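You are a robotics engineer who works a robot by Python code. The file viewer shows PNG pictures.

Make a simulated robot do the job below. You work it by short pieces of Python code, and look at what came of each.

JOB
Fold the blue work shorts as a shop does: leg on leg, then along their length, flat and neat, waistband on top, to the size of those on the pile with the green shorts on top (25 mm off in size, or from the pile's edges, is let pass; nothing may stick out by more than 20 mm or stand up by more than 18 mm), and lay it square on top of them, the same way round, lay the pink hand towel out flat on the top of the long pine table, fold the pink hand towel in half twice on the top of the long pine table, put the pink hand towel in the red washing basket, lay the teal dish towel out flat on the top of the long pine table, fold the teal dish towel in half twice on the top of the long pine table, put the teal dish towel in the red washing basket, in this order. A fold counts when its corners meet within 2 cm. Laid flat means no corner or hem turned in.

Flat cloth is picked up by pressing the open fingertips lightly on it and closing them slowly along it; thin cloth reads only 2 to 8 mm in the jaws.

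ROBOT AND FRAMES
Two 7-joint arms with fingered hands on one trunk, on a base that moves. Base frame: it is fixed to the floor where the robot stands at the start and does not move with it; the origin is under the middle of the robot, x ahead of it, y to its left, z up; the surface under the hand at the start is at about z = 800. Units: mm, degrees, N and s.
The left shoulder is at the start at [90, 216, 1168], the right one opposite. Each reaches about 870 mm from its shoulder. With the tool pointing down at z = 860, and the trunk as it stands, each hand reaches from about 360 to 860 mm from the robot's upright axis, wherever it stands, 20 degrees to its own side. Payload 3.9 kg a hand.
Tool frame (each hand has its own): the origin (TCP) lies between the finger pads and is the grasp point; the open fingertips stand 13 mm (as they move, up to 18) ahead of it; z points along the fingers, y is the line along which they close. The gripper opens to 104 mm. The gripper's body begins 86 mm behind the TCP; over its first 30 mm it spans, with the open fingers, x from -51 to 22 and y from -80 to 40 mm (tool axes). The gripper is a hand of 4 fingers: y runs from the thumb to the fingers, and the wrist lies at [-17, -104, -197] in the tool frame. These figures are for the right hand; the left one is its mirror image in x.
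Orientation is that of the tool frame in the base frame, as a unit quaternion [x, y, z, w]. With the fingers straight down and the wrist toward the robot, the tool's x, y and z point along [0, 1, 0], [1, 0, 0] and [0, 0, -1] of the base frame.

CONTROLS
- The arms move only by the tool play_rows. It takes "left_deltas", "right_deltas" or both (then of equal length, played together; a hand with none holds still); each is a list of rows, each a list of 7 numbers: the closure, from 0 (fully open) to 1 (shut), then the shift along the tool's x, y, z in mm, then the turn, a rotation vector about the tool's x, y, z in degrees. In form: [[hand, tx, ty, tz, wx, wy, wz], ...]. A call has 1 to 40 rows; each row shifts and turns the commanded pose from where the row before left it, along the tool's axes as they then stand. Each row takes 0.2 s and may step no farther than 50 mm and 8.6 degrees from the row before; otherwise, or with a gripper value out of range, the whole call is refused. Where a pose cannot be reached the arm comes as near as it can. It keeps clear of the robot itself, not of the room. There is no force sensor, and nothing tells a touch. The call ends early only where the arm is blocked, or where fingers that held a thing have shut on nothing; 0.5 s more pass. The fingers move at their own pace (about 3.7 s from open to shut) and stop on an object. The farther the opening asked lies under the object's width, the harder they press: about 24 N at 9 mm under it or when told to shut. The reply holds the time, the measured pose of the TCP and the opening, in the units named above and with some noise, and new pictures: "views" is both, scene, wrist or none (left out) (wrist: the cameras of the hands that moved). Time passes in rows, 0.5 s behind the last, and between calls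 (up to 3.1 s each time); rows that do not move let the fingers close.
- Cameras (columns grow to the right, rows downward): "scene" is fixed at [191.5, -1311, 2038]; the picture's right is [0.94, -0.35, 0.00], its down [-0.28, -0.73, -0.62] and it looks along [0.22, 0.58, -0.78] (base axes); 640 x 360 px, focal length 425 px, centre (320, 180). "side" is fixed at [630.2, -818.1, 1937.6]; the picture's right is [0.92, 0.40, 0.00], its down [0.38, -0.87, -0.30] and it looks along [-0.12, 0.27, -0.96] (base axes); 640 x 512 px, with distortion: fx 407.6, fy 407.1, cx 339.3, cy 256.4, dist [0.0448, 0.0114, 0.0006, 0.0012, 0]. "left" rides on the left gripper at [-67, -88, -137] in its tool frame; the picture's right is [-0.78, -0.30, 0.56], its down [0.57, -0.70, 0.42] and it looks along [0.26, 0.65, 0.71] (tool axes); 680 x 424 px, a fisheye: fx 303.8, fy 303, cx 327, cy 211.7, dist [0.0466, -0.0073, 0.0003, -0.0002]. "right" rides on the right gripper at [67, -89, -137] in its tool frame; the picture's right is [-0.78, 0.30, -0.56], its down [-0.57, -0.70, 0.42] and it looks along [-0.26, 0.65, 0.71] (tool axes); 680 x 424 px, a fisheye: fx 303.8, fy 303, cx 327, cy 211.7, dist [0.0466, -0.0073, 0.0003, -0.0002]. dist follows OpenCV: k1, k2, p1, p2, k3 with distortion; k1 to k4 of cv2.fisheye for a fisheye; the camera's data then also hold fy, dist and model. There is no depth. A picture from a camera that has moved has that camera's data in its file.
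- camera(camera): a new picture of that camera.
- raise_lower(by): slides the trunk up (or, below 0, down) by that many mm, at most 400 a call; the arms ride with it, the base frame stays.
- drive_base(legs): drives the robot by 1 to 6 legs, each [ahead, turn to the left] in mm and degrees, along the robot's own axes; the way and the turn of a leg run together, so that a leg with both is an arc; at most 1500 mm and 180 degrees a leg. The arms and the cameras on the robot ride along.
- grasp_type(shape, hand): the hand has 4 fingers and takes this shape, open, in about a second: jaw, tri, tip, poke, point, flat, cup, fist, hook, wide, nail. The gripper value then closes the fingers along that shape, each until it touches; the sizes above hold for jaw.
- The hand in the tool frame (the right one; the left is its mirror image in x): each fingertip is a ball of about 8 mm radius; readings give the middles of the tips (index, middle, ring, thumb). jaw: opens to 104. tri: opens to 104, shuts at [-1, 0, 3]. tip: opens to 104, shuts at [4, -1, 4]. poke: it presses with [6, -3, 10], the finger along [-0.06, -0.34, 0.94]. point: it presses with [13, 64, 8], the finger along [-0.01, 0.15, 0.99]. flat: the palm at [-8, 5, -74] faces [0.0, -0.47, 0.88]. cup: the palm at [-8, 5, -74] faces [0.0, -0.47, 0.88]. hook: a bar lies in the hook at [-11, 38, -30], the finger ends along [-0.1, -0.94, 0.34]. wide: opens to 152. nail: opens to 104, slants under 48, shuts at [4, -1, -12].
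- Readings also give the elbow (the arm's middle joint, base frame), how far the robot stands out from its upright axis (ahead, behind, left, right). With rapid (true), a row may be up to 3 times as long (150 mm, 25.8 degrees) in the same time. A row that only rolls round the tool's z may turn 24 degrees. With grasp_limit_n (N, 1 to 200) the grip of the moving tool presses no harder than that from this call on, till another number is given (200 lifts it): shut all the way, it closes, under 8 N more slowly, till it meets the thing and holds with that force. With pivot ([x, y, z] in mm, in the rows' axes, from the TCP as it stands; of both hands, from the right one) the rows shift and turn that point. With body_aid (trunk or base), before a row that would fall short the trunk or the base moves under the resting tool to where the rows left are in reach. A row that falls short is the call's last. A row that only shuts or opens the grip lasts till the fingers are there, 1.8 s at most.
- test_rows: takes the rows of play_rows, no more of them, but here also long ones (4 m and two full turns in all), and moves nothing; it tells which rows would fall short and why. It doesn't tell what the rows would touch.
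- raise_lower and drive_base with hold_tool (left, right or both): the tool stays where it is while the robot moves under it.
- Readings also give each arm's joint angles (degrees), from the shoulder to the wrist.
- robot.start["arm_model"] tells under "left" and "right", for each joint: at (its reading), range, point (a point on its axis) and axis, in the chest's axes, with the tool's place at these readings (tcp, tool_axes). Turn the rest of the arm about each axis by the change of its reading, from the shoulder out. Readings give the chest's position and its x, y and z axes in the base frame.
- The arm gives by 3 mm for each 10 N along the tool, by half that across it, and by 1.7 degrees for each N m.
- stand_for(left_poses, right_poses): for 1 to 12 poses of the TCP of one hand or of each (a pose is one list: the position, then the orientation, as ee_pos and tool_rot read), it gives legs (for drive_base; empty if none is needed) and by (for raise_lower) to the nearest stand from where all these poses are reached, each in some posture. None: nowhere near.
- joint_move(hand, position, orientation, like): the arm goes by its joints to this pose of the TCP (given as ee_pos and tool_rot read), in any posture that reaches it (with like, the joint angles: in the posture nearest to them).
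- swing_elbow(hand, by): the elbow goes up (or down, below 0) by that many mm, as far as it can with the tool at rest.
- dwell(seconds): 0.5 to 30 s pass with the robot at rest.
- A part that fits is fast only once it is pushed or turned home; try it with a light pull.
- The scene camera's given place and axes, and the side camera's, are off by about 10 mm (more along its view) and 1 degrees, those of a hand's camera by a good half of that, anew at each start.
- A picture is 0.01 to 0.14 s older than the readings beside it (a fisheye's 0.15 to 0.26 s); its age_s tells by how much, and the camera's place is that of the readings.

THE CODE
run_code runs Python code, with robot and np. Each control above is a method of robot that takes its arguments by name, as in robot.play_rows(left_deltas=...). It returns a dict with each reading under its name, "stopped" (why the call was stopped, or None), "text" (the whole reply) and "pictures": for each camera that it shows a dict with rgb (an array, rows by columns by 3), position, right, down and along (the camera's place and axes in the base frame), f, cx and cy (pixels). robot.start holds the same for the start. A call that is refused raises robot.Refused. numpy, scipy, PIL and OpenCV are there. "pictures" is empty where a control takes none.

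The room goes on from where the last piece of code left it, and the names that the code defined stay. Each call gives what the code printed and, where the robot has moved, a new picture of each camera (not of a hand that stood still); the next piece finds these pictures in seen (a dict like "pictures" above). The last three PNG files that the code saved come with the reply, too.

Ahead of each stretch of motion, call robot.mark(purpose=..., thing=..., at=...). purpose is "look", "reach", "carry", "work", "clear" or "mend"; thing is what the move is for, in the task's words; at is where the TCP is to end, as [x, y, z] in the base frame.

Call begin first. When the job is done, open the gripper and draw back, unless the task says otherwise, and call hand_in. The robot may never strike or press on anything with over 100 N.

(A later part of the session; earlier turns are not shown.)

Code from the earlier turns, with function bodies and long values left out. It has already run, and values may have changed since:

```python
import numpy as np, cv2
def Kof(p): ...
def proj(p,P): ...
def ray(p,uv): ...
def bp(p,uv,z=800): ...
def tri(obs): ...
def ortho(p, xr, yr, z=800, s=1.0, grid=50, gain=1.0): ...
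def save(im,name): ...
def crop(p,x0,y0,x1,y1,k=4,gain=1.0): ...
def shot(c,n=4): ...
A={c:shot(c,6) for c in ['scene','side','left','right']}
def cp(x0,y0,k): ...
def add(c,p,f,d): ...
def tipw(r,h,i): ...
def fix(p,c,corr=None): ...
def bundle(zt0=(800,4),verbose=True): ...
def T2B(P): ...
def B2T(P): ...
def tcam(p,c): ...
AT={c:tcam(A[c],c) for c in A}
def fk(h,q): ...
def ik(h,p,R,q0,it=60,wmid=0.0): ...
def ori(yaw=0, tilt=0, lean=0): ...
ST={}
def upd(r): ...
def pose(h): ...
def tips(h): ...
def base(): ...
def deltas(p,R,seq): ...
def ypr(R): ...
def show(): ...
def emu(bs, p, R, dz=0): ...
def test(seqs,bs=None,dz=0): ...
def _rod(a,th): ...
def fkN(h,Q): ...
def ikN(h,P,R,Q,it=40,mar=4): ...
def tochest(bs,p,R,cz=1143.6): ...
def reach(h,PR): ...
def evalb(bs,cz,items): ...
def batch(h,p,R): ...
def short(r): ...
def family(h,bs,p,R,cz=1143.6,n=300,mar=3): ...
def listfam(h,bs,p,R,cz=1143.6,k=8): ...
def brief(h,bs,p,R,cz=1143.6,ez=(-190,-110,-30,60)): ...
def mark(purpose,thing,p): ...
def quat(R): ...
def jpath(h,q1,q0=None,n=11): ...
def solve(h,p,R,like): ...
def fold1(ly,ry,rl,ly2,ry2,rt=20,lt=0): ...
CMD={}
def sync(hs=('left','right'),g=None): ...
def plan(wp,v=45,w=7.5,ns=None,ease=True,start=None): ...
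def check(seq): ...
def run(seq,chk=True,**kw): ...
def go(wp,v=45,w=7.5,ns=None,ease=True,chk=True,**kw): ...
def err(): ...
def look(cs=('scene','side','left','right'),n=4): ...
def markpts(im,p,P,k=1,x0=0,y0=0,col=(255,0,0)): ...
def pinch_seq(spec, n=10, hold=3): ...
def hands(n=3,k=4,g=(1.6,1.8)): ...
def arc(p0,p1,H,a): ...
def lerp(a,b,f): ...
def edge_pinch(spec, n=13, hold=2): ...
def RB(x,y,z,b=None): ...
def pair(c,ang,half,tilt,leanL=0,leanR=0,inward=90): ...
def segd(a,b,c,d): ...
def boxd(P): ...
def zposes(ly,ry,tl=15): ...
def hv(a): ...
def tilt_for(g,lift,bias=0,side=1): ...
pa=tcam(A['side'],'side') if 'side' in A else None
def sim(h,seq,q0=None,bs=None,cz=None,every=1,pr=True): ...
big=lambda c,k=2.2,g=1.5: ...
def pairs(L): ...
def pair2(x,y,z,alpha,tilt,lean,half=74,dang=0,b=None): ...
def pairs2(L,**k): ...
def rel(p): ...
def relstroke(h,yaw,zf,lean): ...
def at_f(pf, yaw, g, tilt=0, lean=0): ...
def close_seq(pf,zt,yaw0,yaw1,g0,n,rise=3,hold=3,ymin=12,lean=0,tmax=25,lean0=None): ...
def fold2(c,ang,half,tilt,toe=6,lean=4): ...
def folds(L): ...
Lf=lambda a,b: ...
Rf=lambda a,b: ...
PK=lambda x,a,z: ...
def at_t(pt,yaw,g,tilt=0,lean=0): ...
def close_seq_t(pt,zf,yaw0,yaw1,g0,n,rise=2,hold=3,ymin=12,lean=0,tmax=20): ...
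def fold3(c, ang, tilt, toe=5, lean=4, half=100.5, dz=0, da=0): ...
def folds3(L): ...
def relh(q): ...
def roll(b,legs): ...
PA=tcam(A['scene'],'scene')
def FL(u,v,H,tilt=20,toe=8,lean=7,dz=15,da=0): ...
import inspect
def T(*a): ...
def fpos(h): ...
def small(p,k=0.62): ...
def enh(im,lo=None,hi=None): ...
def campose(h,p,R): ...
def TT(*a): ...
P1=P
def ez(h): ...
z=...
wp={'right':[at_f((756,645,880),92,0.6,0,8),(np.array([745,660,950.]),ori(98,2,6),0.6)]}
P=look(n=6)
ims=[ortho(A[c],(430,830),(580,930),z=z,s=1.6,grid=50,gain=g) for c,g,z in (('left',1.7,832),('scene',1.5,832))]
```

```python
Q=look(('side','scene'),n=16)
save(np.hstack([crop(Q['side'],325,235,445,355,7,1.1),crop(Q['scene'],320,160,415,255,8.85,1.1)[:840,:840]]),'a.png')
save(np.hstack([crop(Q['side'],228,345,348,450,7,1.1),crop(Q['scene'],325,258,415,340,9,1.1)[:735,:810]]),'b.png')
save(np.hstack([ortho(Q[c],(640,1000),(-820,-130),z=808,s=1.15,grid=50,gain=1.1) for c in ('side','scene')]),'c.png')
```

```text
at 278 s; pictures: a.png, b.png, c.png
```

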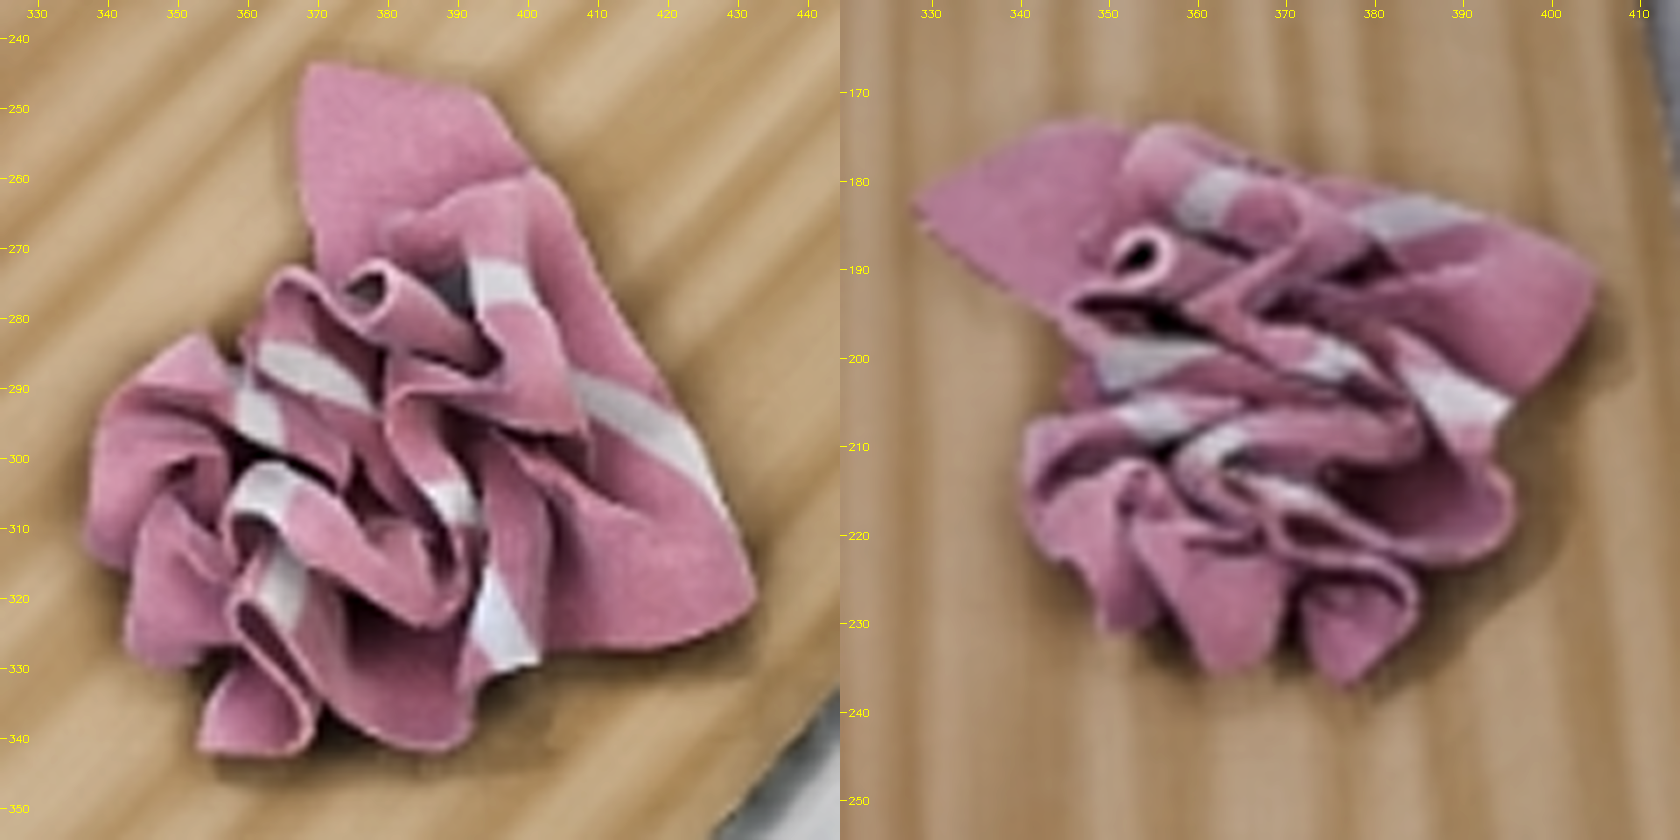

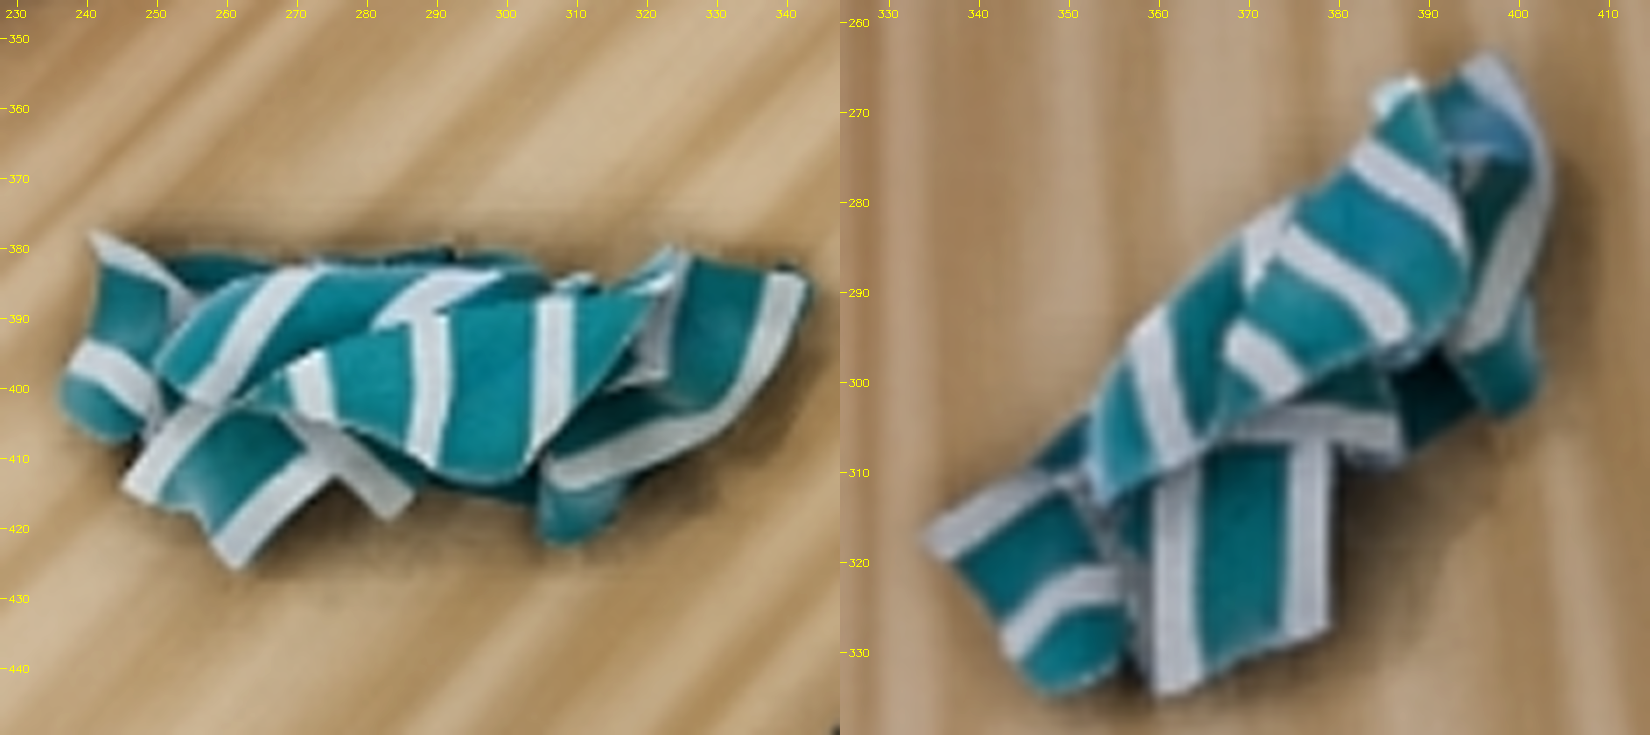

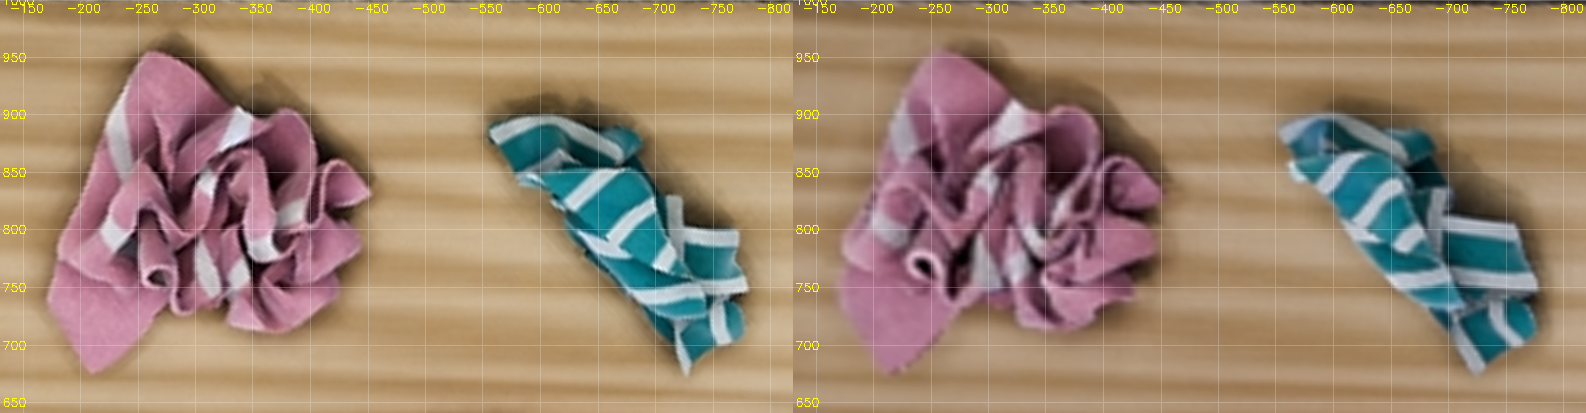

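```python
save(np.hstack([crop(AT['right'],235,170,395,320,5.5,1.5),crop(AT['left'],590,50,680,200,5.5,1.5)]),'a.png')
save(crop(AT['right'],410,310,510,424,7,1.6),'b.png')
print(AT['right']['position'],AT['left']['position'])
```

```text
[ 433.5 -239.2 1231.8] [ 533.1   91.1 1292.2]
at 278 s; pictures: a.png, b.png
```

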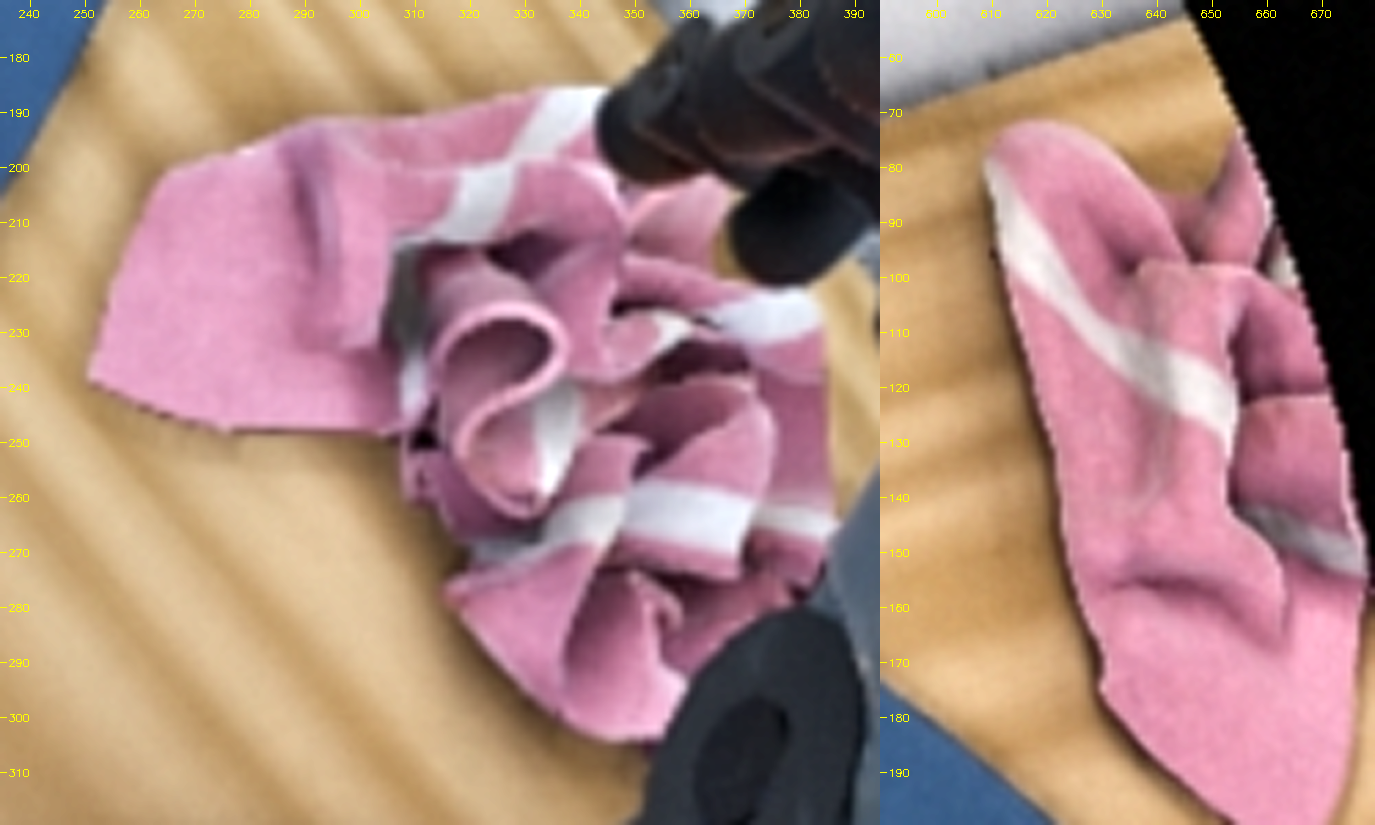

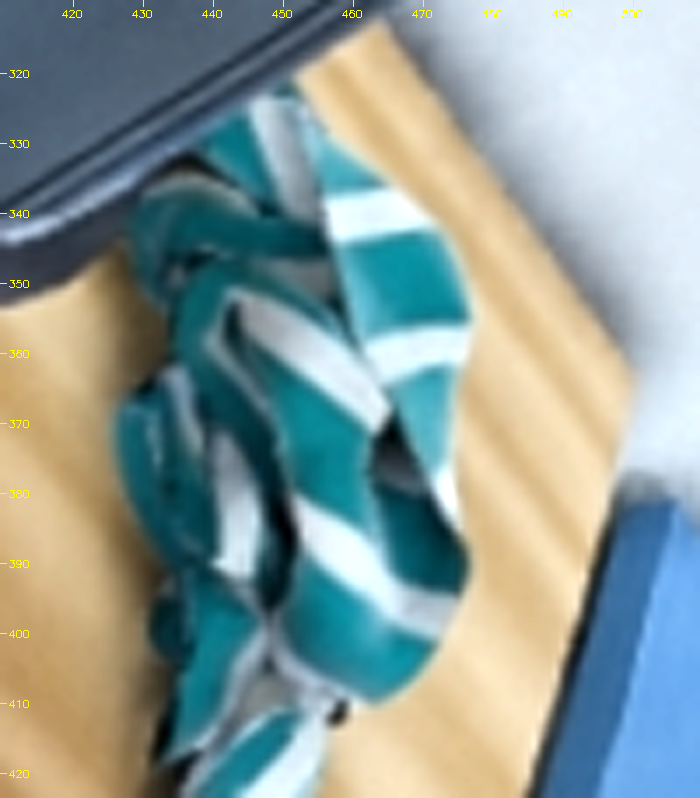

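```python
legs=[[-550,18],[110,-68]]
roll(base(),legs)
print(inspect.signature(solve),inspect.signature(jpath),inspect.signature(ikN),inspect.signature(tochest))
print(ST.keys())
print(base(), ST['chest position'])
```

```text
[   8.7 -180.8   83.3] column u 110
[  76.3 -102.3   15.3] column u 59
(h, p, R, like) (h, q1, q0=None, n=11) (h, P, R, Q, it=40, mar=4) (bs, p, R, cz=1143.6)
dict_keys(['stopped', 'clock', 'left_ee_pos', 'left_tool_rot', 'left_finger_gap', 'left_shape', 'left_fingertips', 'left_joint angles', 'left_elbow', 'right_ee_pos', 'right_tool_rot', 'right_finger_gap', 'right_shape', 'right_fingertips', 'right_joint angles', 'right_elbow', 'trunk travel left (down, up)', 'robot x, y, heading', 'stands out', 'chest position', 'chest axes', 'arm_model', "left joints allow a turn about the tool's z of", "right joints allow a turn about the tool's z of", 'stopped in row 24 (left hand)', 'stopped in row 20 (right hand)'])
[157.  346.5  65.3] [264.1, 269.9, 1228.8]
at 278 s; pictures: none, as the robot has not moved
```

```python
mark('reach','pink hand towel',np.array([690,-350,950.]))
r=robot.drive_base(legs=legs); upd(r); sync(g=None)
show(); print(CMD)
P=look(n=6)
save(np.vstack([big('left',1.7,1.2),big('right',1.7,1.3)]),'a.png')
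save(np.hstack([crop(P['scene'],255,0,365,70,7,1.3)[:480],crop(P['side'],480,0,640,120,4,1.3)]),'b.png')
```

```text
t 284.1 stopped None base [  75.1 -104.    15. ] chest z 1228.7
left [ 544.5 -141.9  900.7] ypr [27.5  8.  -6.1] gap 39.7 q [82.0, 11.0, -86.0, 93.0, -144.0, 93.0, -62.0] elb [ 393.  155. 1192.]
   tips [[-8.6, 28.5, 3.8], [10.9, 29.1, 3.6], [32.1, 29.1, -0.6], [0.8, -28.7, 3.2]]
right [ 693.5 -357.   950.8] ypr [47.6  2.2  6. ] gap 41.5 q [1.0, 74.0, -2.0, 105.0, 93.0, -57.0, -20.0] elb [ 307. -563. 1150.]
   tips [[9.1, 28.2, 3.6], [-11.2, 29.4, 4.6], [-31.5, 28.6, -0.4], [0.6, -30.2, 2.6]]
{'left': (array([ 544.5, -141.9,  900.7]), array([[-0.5,  0.9,  0.2],
       [ 0.9,  0.5, -0. ],
       [-0.1,  0.1, -1. ]]), np.float64(0.6)), 'right': (array([ 693.5, -357. ,  950.8]), array([[-0.7,  0.7, -0.1],
       [ 0.7,  0.7,  0.1],
       [ 0.1,  0. , -1. ]]), np.float64(0.6))}
at 284 s; pictures: scene, right, left, side, a.png, b.png
```

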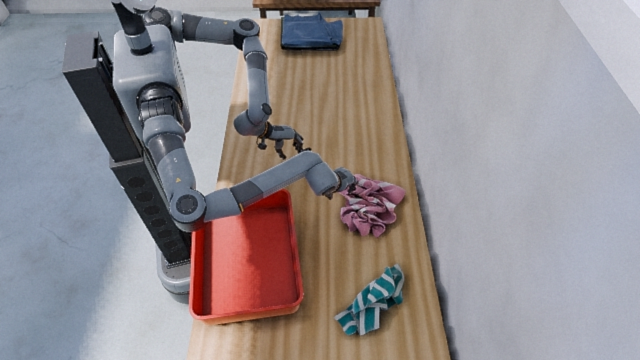

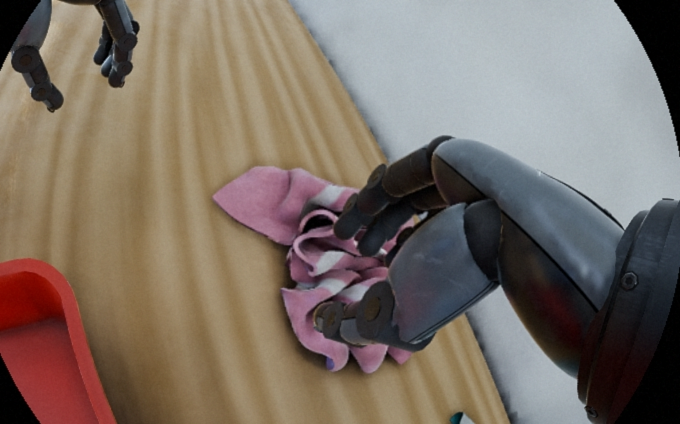

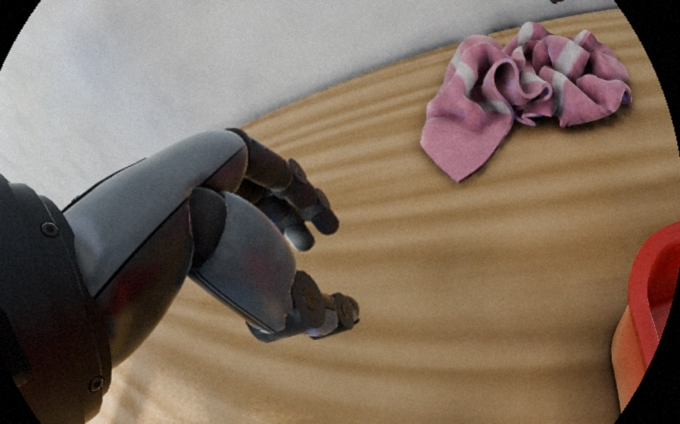

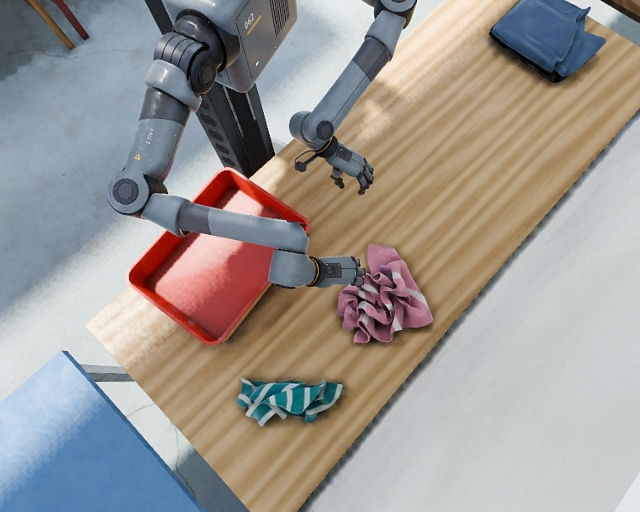

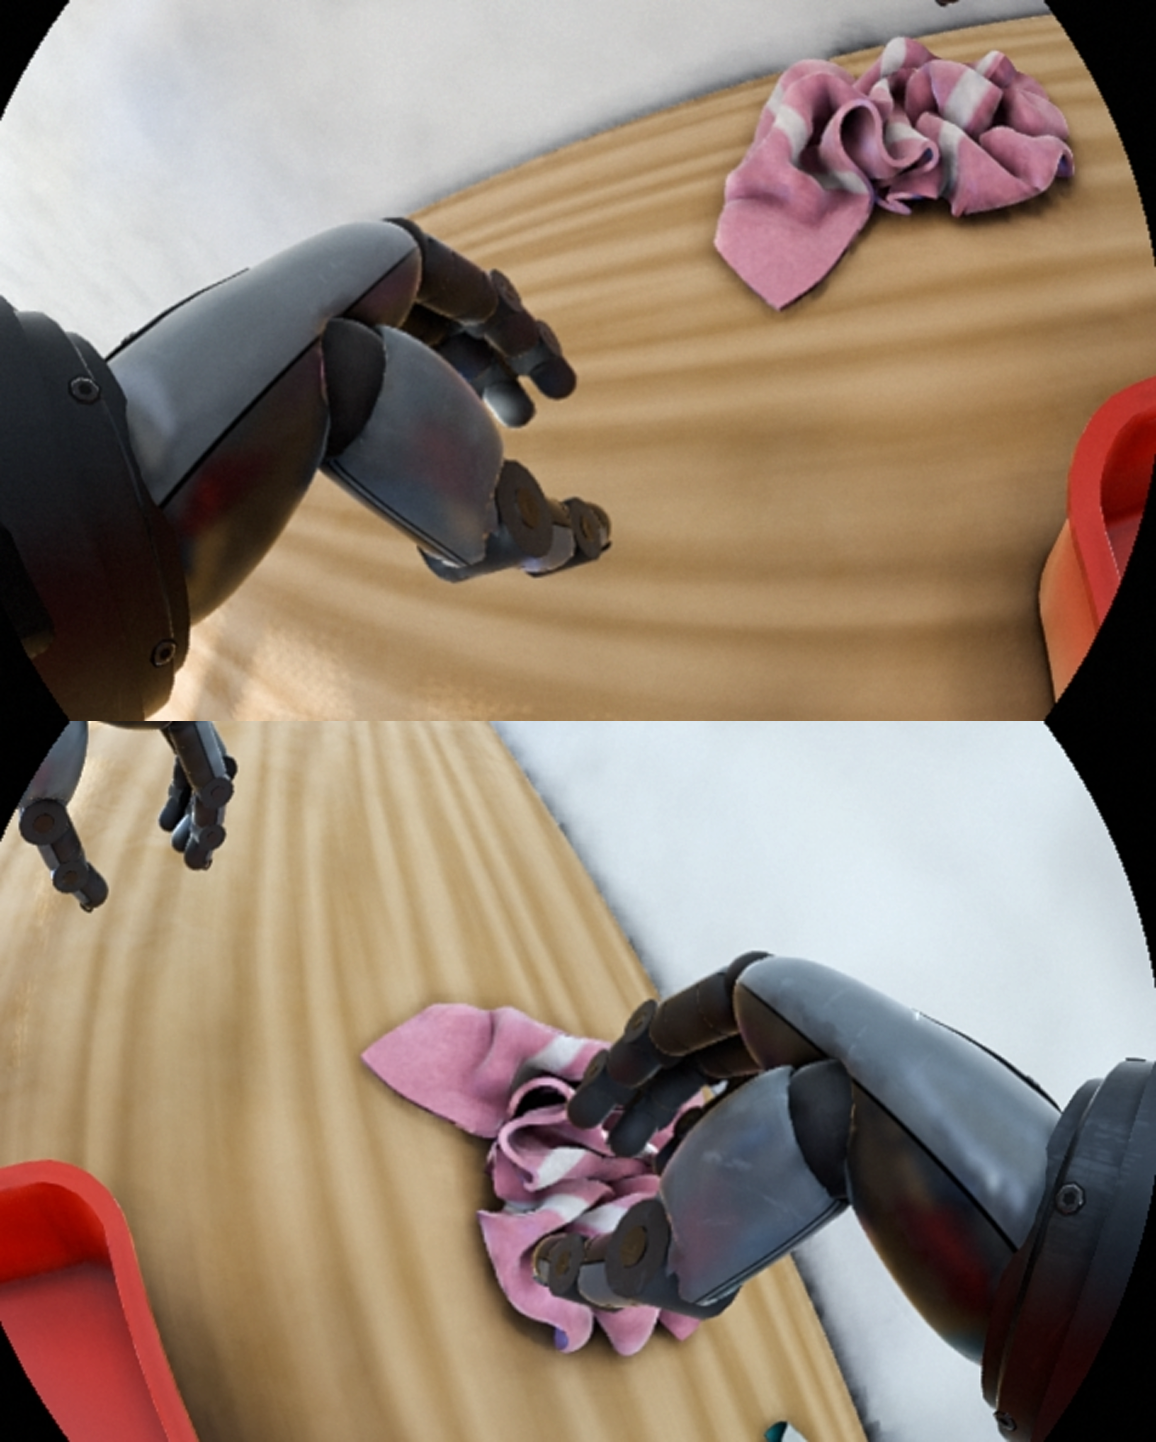

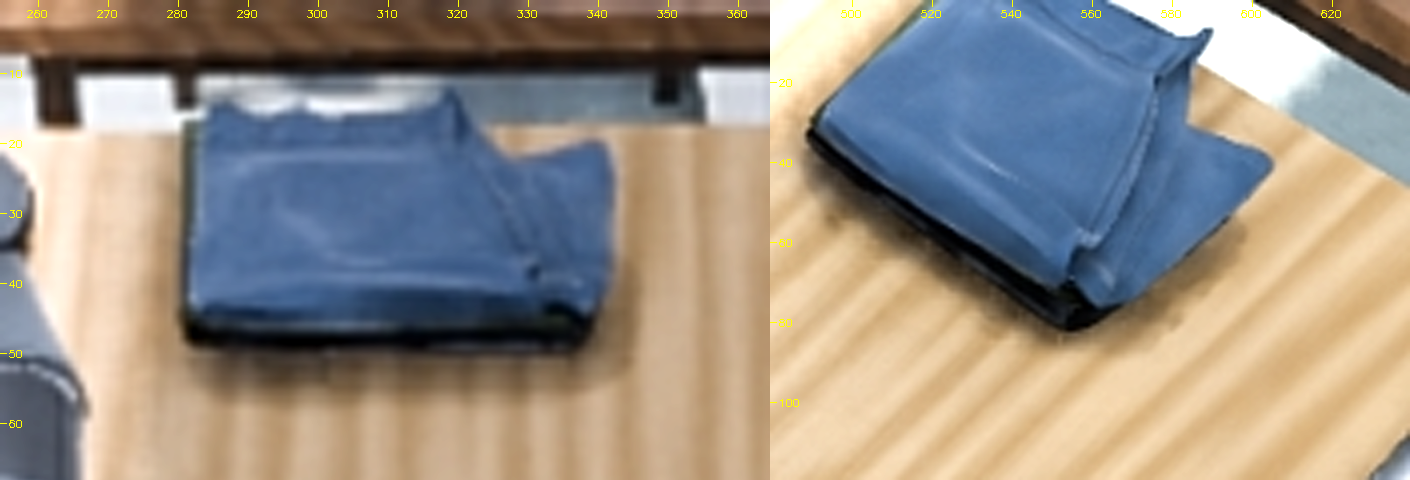

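```python
print('tip',T(('side',(589.5,7)),('scene',(319,12.3))),'hem',T(('side',(605,40)),('scene',(341.7,21))),'front c',T(('side',(492,28)),('scene',(282.3,43))))
print('green hem',TT((pa,(595,40)),(PA,(336.3,23.7))),TT((pa,(597,46)),(PA,(339.5,25.5))),'green waist',bp(pa,(581,10),830).round())
print('A',T(('left',(458,182)),('right',(213,198)),('side',(369,243.5)),('scene',(328,183))), bp(P['left'],(458,182),802).round(),bp(P['right'],(213,198),802).round(),bp(P['side'],(369,243.5),802).round())
save(crop(P['left'],410,10,645,195,6,1.4),'a.png')
save(np.hstack([ortho(P[c],(640,980),(-480,-140),z=803,s=2,grid=50,gain=1.3) for c in ('left','right')]),'b.png')
```

```text
tip (array([668., 898., 847.]), array([0.8, 0.8])) hem (array([782., 820., 844.]), array([1.6, 1.6])) front c (array([483., 615., 855.]), array([0.3, 0.3]))
green hem (array([755.8, 823.1, 826.6]), array([0.4, 0.4])) (array([773. , 816.6, 819.5]), array([0.4, 0.4])) green waist [[652. 892. 830.]]
A (array([ 675., -207.,  801.]), array([1.8, 0.6, 1.2, 2.5])) [[ 676. -206.  802.]] [[ 675. -207.  802.]] [[ 674. -207.  802.]]
at 284 s; pictures: a.png, b.png
```

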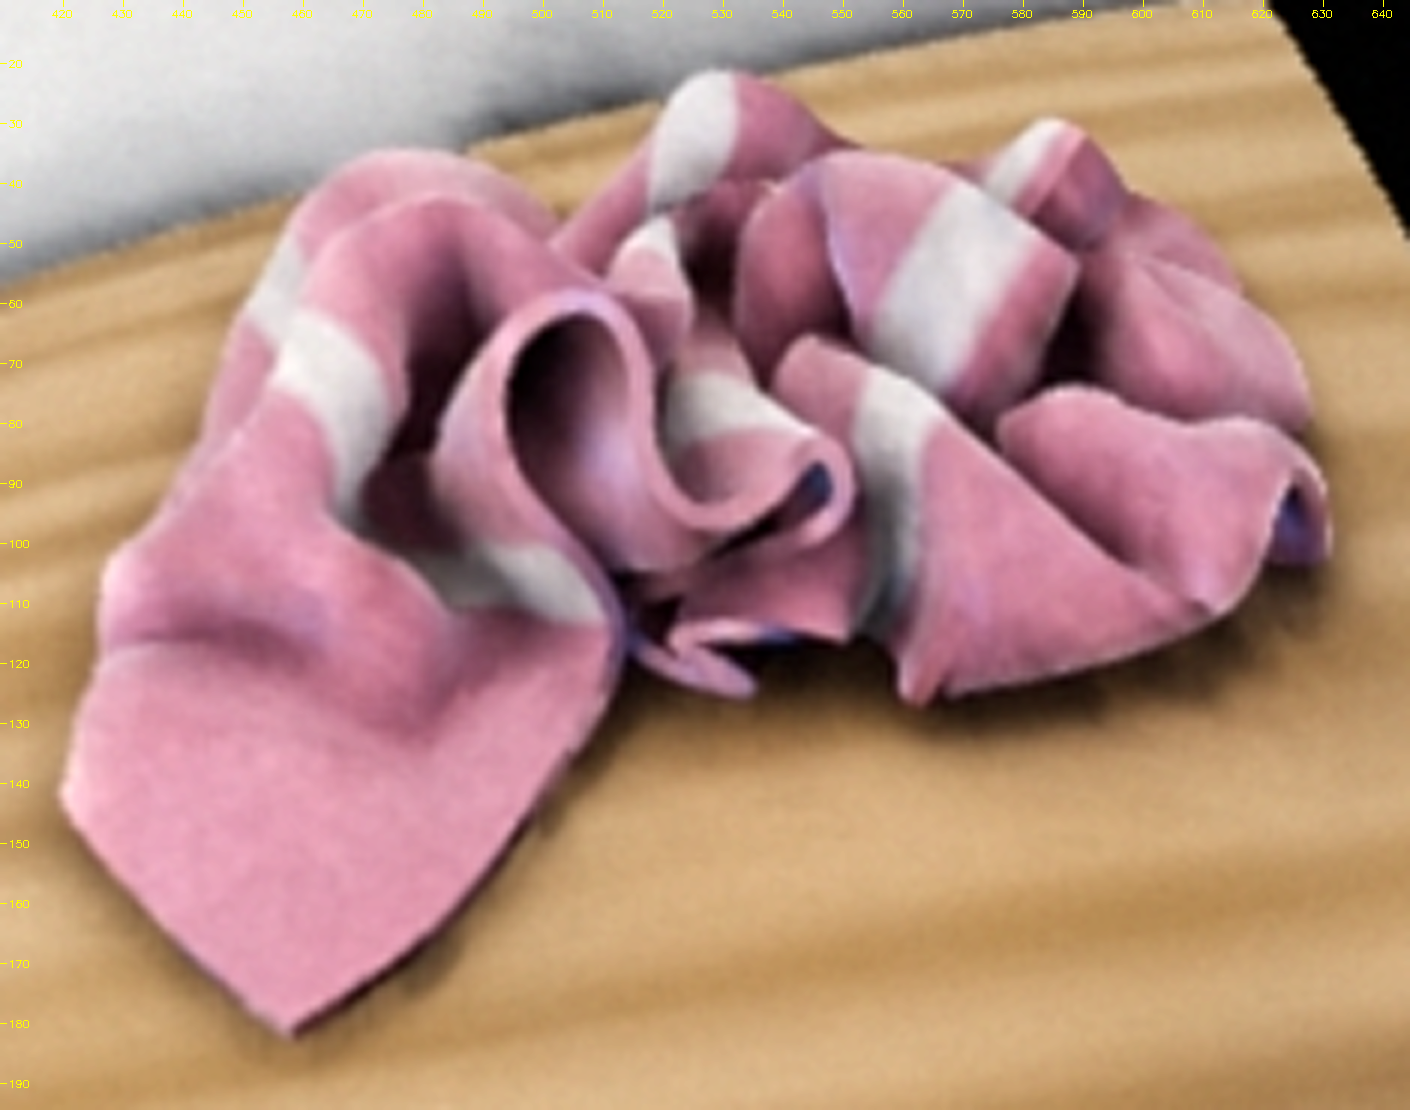

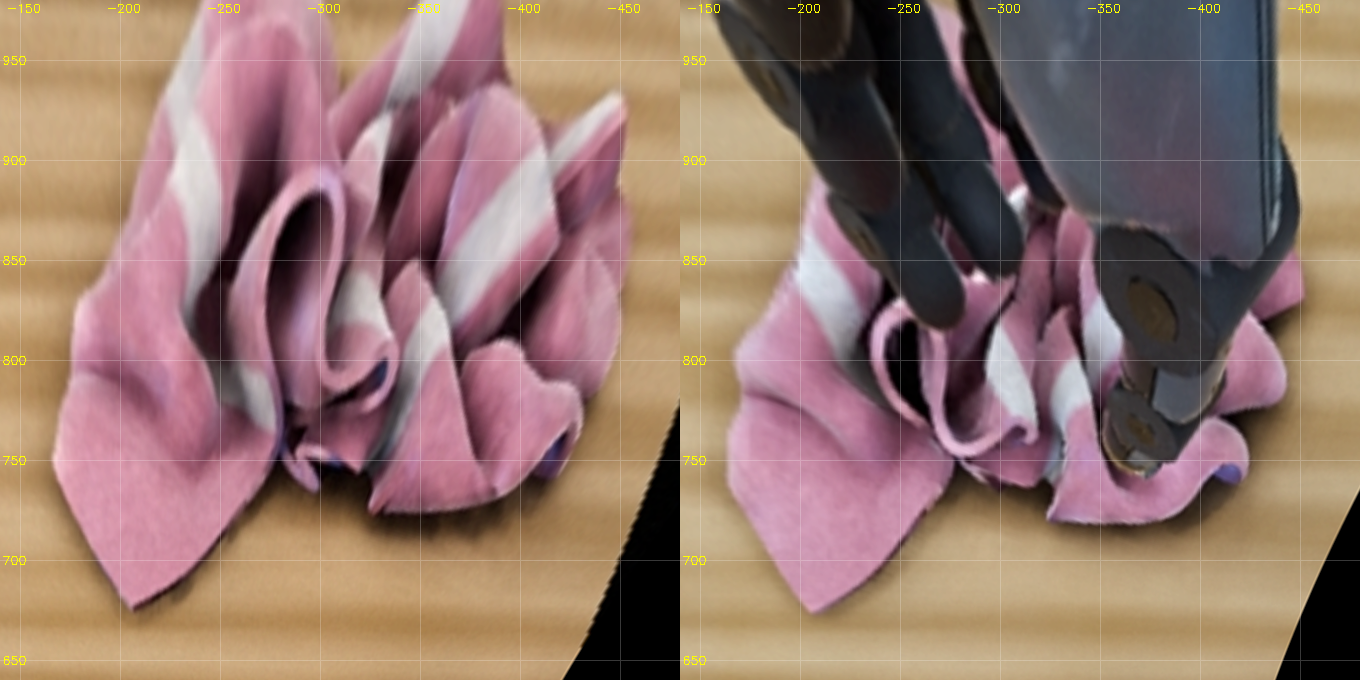

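```python
P=look(n=16)
save(np.hstack([crop(P['right'],270,270,420,385,6,1.5),crop(P['left'],545,40,645,140,6.9,1.5)]),'a.png')
save(np.hstack([crop(P['side'],330,275,390,350,10,1.2),crop(P['scene'],335,195,390,245,15,1.2)]),'b.png')
```

```text
at 284 s; pictures: a.png, b.png
```

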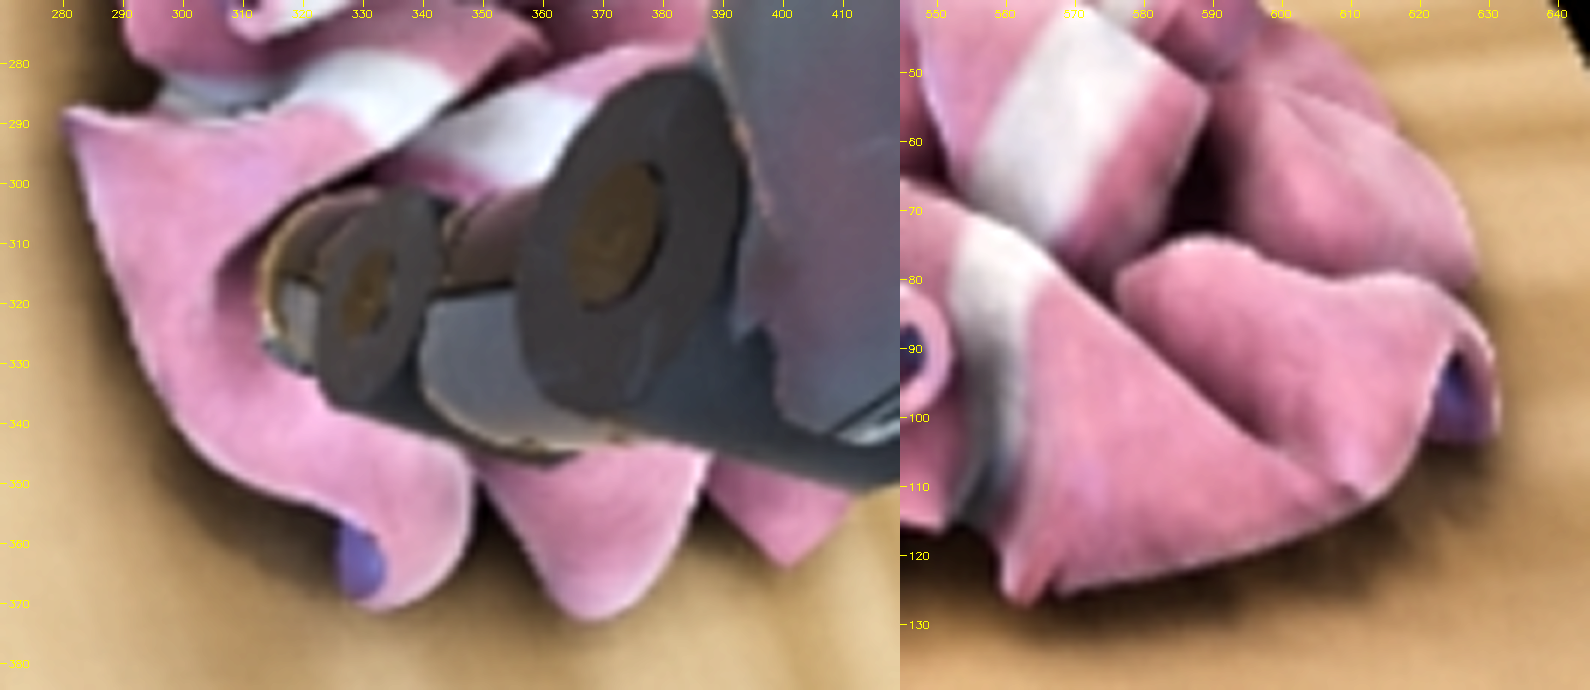

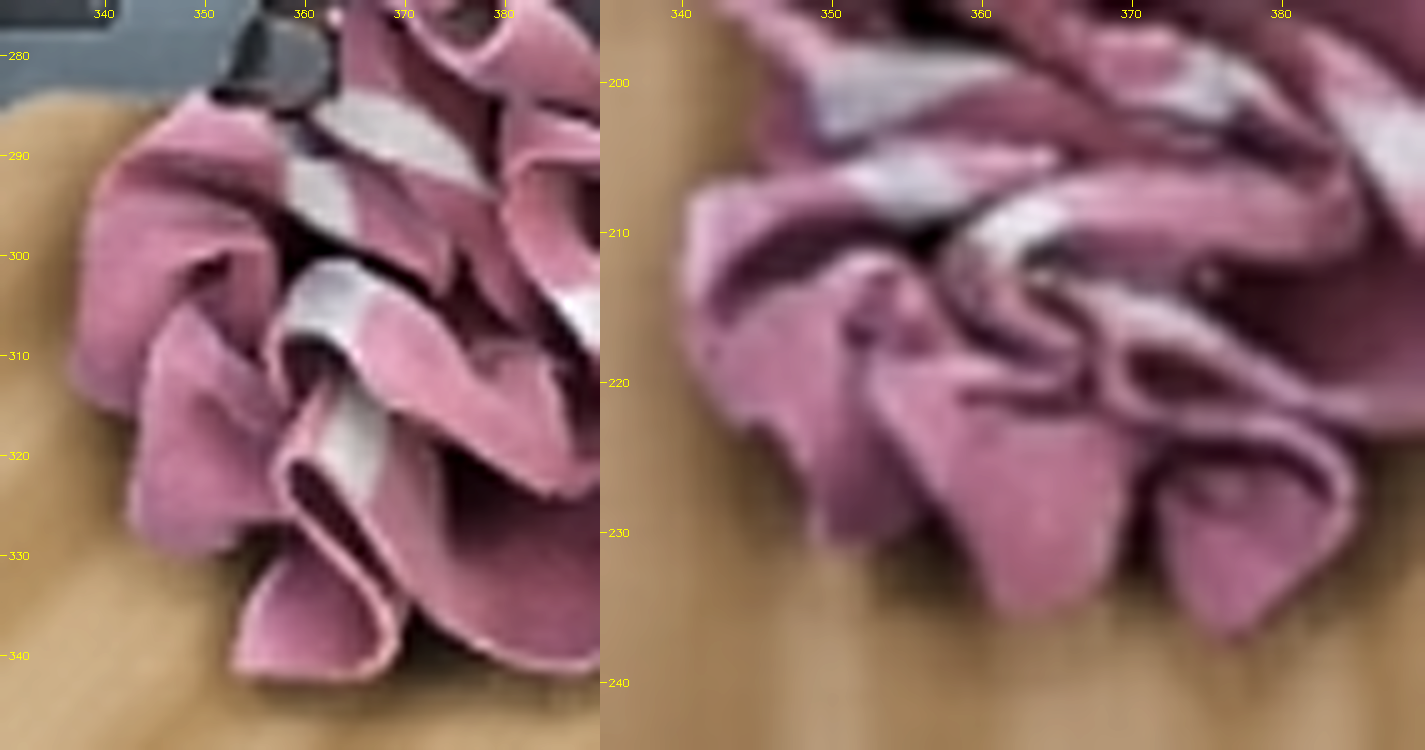

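```python
Ac=np.array([675,-207,0.]); ya=-4
fA=Ac+hv(ya)*42
wp={'right':[(np.array([690,-290,935.]),ori(28,2,3),0.58), at_f(fA+[0,0,865],ya,0.56,1,0), at_f(fA+[0,0,818],ya,0.56,1,0)],
    'left':[(np.array([520,-10,935.]),ori(10,8,-6),0.55),(np.array([490,130,960.]),ori(-12,15,-6),0.5),(np.array([480,160,965.]),ori(-18,18,-6),0.5)]}
seq=plan(wp)
sim('left',seq['left'],every=2); sim('right',seq['right'],every=2); print(check(seq))
```

```text
0 [ 542. -127.  905.] e 0.0 [82, 14, -86, 96, -144, 91, -64] el [ 389.  172. 1198.] wr [ 408. -151. 1082.] box 180.0
2 [529. -56. 924.] e 0.0 [84, 33, -88, 114, -143, 82, -69] el [ 366.  258. 1233.] wr [ 393.  -59. 1101.] box 189.0
4 [515.  14. 940.] e 0.0 [85, 53, -91, 126, -145, 68, -77] el [ 310.  335. 1269.] wr [ 378.   34. 1115.] box 198.0
6 [503.  75. 951.] e 0.0 [86, 72, -96, 133, -150, 50, -86] el [ 236.  385. 1296.] wr [ 362.  118. 1118.] box 205.0
8 [490. 131. 960.] e 0.0 [89, 88, -104, 135, -151, 28, -98] el [ 158.  407. 1316.] wr [ 348.  196. 1120.] box 232.0
10 [480. 160. 965.] e 0.0 [91, 96, -110, 133, -150, 14, -108] el [ 119.  410. 1323.] wr [ 338.  241. 1117.] box 255.0
0 [ 693. -350.  950.] e 0.0 [1, 74, -3, 106, 90, -56, -16] el [ 304. -561. 1151.] wr [ 641. -454. 1140.] box 485.0
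2 [ 691. -314.  943.] e 0.0 [1, 75, -10, 115, 72, -49, 8] el [ 304. -561. 1151.] wr [ 618. -404. 1134.] box 440.0
4 [ 689. -275.  929.] e 0.0 [5, 70, -18, 119, 48, -54, 34] el [ 313. -547. 1122.] wr [ 597. -341. 1122.] box 394.0
6 [ 687. -230.  906.] e 0.0 [11, 59, -28, 119, 27, -66, 54] el [ 332. -511. 1075.] wr [ 583. -268. 1100.] box 358.0
8 [ 685. -208.  867.] e 0.0 [14, 49, -36, 113, 13, -75, 68] el [ 341. -473. 1040.] wr [ 577. -217. 1062.] box 345.0
10 [ 685. -208.  821.] e 0.0 [13, 47, -39, 107, 9, -69, 69] el [ 333. -466. 1028.] wr [ 577. -217. 1016.] box 347.0
None
at 284 s; pictures: scene, side
```

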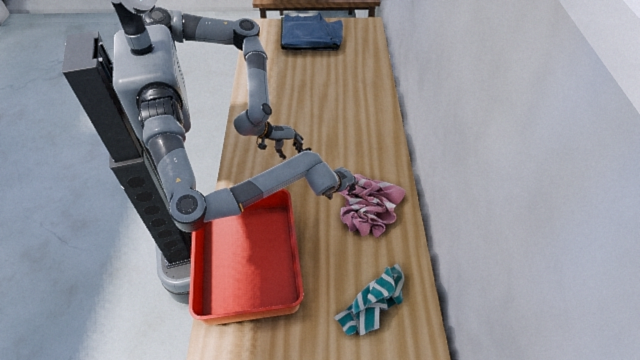

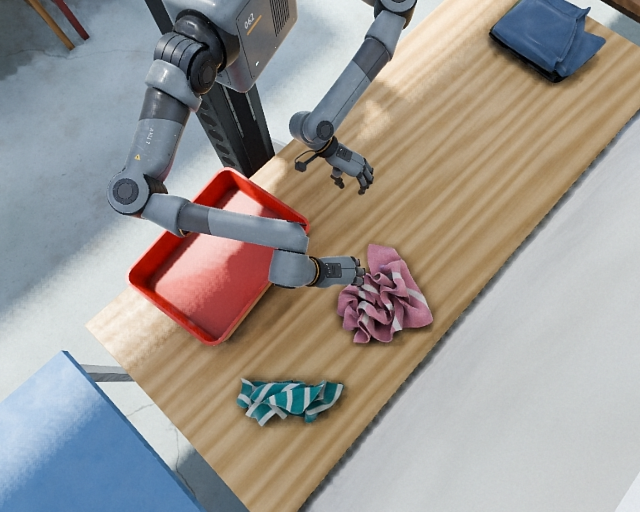

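```python
def ik(h,p,R,q0,bs=None,cz=None):
    o=sim(h,[(np.array(p,float),R,0)]*4,q0=q0,bs=bs,cz=cz,pr=False)[-1]; return o
for p,o in [((540,170,960),(-30,45,0)),((540,200,960),(-30,30,0)),((560,200,960),(-30,60,0)),((560,200,1000),(-30,20,0))]:
    q,e,el,wr=ik('left',p,ori(*o),[10,60,-15,110,70,-40,10]); print(p,o,q.round(),round(e,1),el.round(),wr.round())
q,e,el,wr=ik('left',(560,200,1000),ori(-30,20,0),[10,60,-15,110,70,-40,10])
print(jpath('left',q))
```

```text
(540, 170, 960) (-30, 45, 0) [ -3.  66. -26. 128.  72.  -2. -19.] 0.0 [  31.  383. 1097.] [ 364.  291. 1025.]
(540, 200, 960) (-30, 30, 0) [ -2.  62. -17. 128.  66. -27. -10.] 0.0 [  39.  378. 1085.] [ 385.  309. 1078.]
(560, 200, 960) (-30, 60, 0) [ 11.  73. -50. 115.  56.  32.  -0.] 0.0 [  72.  402. 1127.] [376. 326. 968.]
(560, 200, 1000) (-30, 20, 0) [ 11.  64. -19. 127.  65. -43.   1.] 0.0 [  89.  392. 1103.] [ 425.  297. 1149.]
  tcp [ 541. -140.  901.] wrist [ 409. -169. 1078.] elbow [ 390.  156. 1192.]
  tcp [ 464. -196.  903.] wrist [ 411. -147. 1114.] elbow [ 379.  190. 1167.]
  tcp [ 419. -246.  969.] wrist [ 423. -113. 1148.] elbow [ 361.  224. 1142.]
  tcp [ 424. -263. 1073.] wrist [ 442.  -66. 1177.] elbow [ 338.  255. 1120.]
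  tcp [ 476. -231. 1174.] wrist [ 461.   -9. 1195.] elbow [ 309.  284. 1102.]
  tcp [ 552. -152. 1238.] wrist [ 476.   54. 1201.] elbow [ 275.  310. 1087.]
  tcp [ 623.  -47. 1248.] wrist [ 482.  119. 1198.] elbow [ 239.  333. 1078.]
  tcp [ 666.   58. 1210.] wrist [ 479.  179. 1188.] elbow [ 200.  353. 1075.]
  tcp [ 669.  140. 1140.] wrist [ 467.  230. 1175.] elbow [ 161.  369. 1078.]
  tcp [ 631.  188. 1063.] wrist [ 449.  270. 1161.] elbow [ 124.  382. 1088.]
  tcp [ 560.  200. 1000.] wrist [ 425.  297. 1149.] elbow [  89.  392. 1103.]
None
at 284 s; pictures: none, as the robot has not moved
```

```python
wp={'right':[(np.array([690,-290,935.]),ori(28,2,3),0.58), at_f(fA+[0,0,865],ya,0.56,1,0), at_f(fA+[0,0,817],ya,0.56,1,0)],
    'left':[(np.array([520,-10,935.]),ori(10,8,-6),0.55),(np.array([497,120,958.]),ori(-10,14,-6),0.5),(np.array([492,145,962.]),ori(-14,15,-6),0.5)]}
seq=plan(wp)
mark('reach','pink hand towel',wp['right'][-1][0])
r=run(seq,grasp_limit_n=15)
show(); err()
P=look(('left','right'))
save(np.hstack([crop(P['right'],220,130,440,370,3,1.5),crop(P['left'],420,0,640,240,3,1.5)]),'a.png')
```

```text
t 287.3 stopped None base [  75.1 -104.    15. ] chest z 1228.7
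left [491.8 145.5 962.1] ypr [-13.8  15.1  -6. ] gap 51.0 q [90.0, 91.0, -106.0, 133.0, -146.0, 23.0, -105.0] elb [ 146.  407. 1320.]
   tips [[-10.1, 32.6, 4.0], [10.9, 34.1, 3.7], [32.5, 33.9, 0.3], [0.2, -35.2, 3.0]]
right [ 685.4 -207.   821.4] ypr [-4.2  0.9  0.1] gap 45.2 q [12.0, 45.0, -38.0, 107.0, 8.0, -70.0, 69.0] elb [ 332. -464. 1023.]
   tips [[10.1, 30.9, 4.4], [-11.8, 29.8, 3.5], [-32.4, 30.7, -0.6], [-0.4, -31.9, 2.9]]
left cmd [492. 145. 962.] g 0.50 err [-0.2  0.5  0.1] rot [-0.1  0.1 -0.2] gap 51.0 
    tipsT [[521.1, 128.5, 967.8], [527.5, 148.5, 966.3], [531.6, 169.9, 967.2], [459.3, 152.4, 950.1]] 
    tool [[-10.1, 32.6, 4.0], [10.9, 34.1, 3.7], [32.5, 33.9, 0.3], [0.2, -35.2, 3.0]]
right cmd [ 685.5 -207.7  820.3] g 0.56 err [-0.1  0.8  1.1] rot [0.1 0.1 0.2] gap 45.2 
    tipsT [[717.0, -199.1, 817.5], [714.3, -220.9, 818.3], [713.7, -241.5, 822.4], [653.6, -205.1, 818.0]] 
    tool [[10.1, 30.9, 4.4], [-11.8, 29.8, 3.5], [-32.4, 30.7, -0.6], [-0.4, -31.9, 2.9]]
at 287 s; pictures: scene, right, left, side, a.png
```

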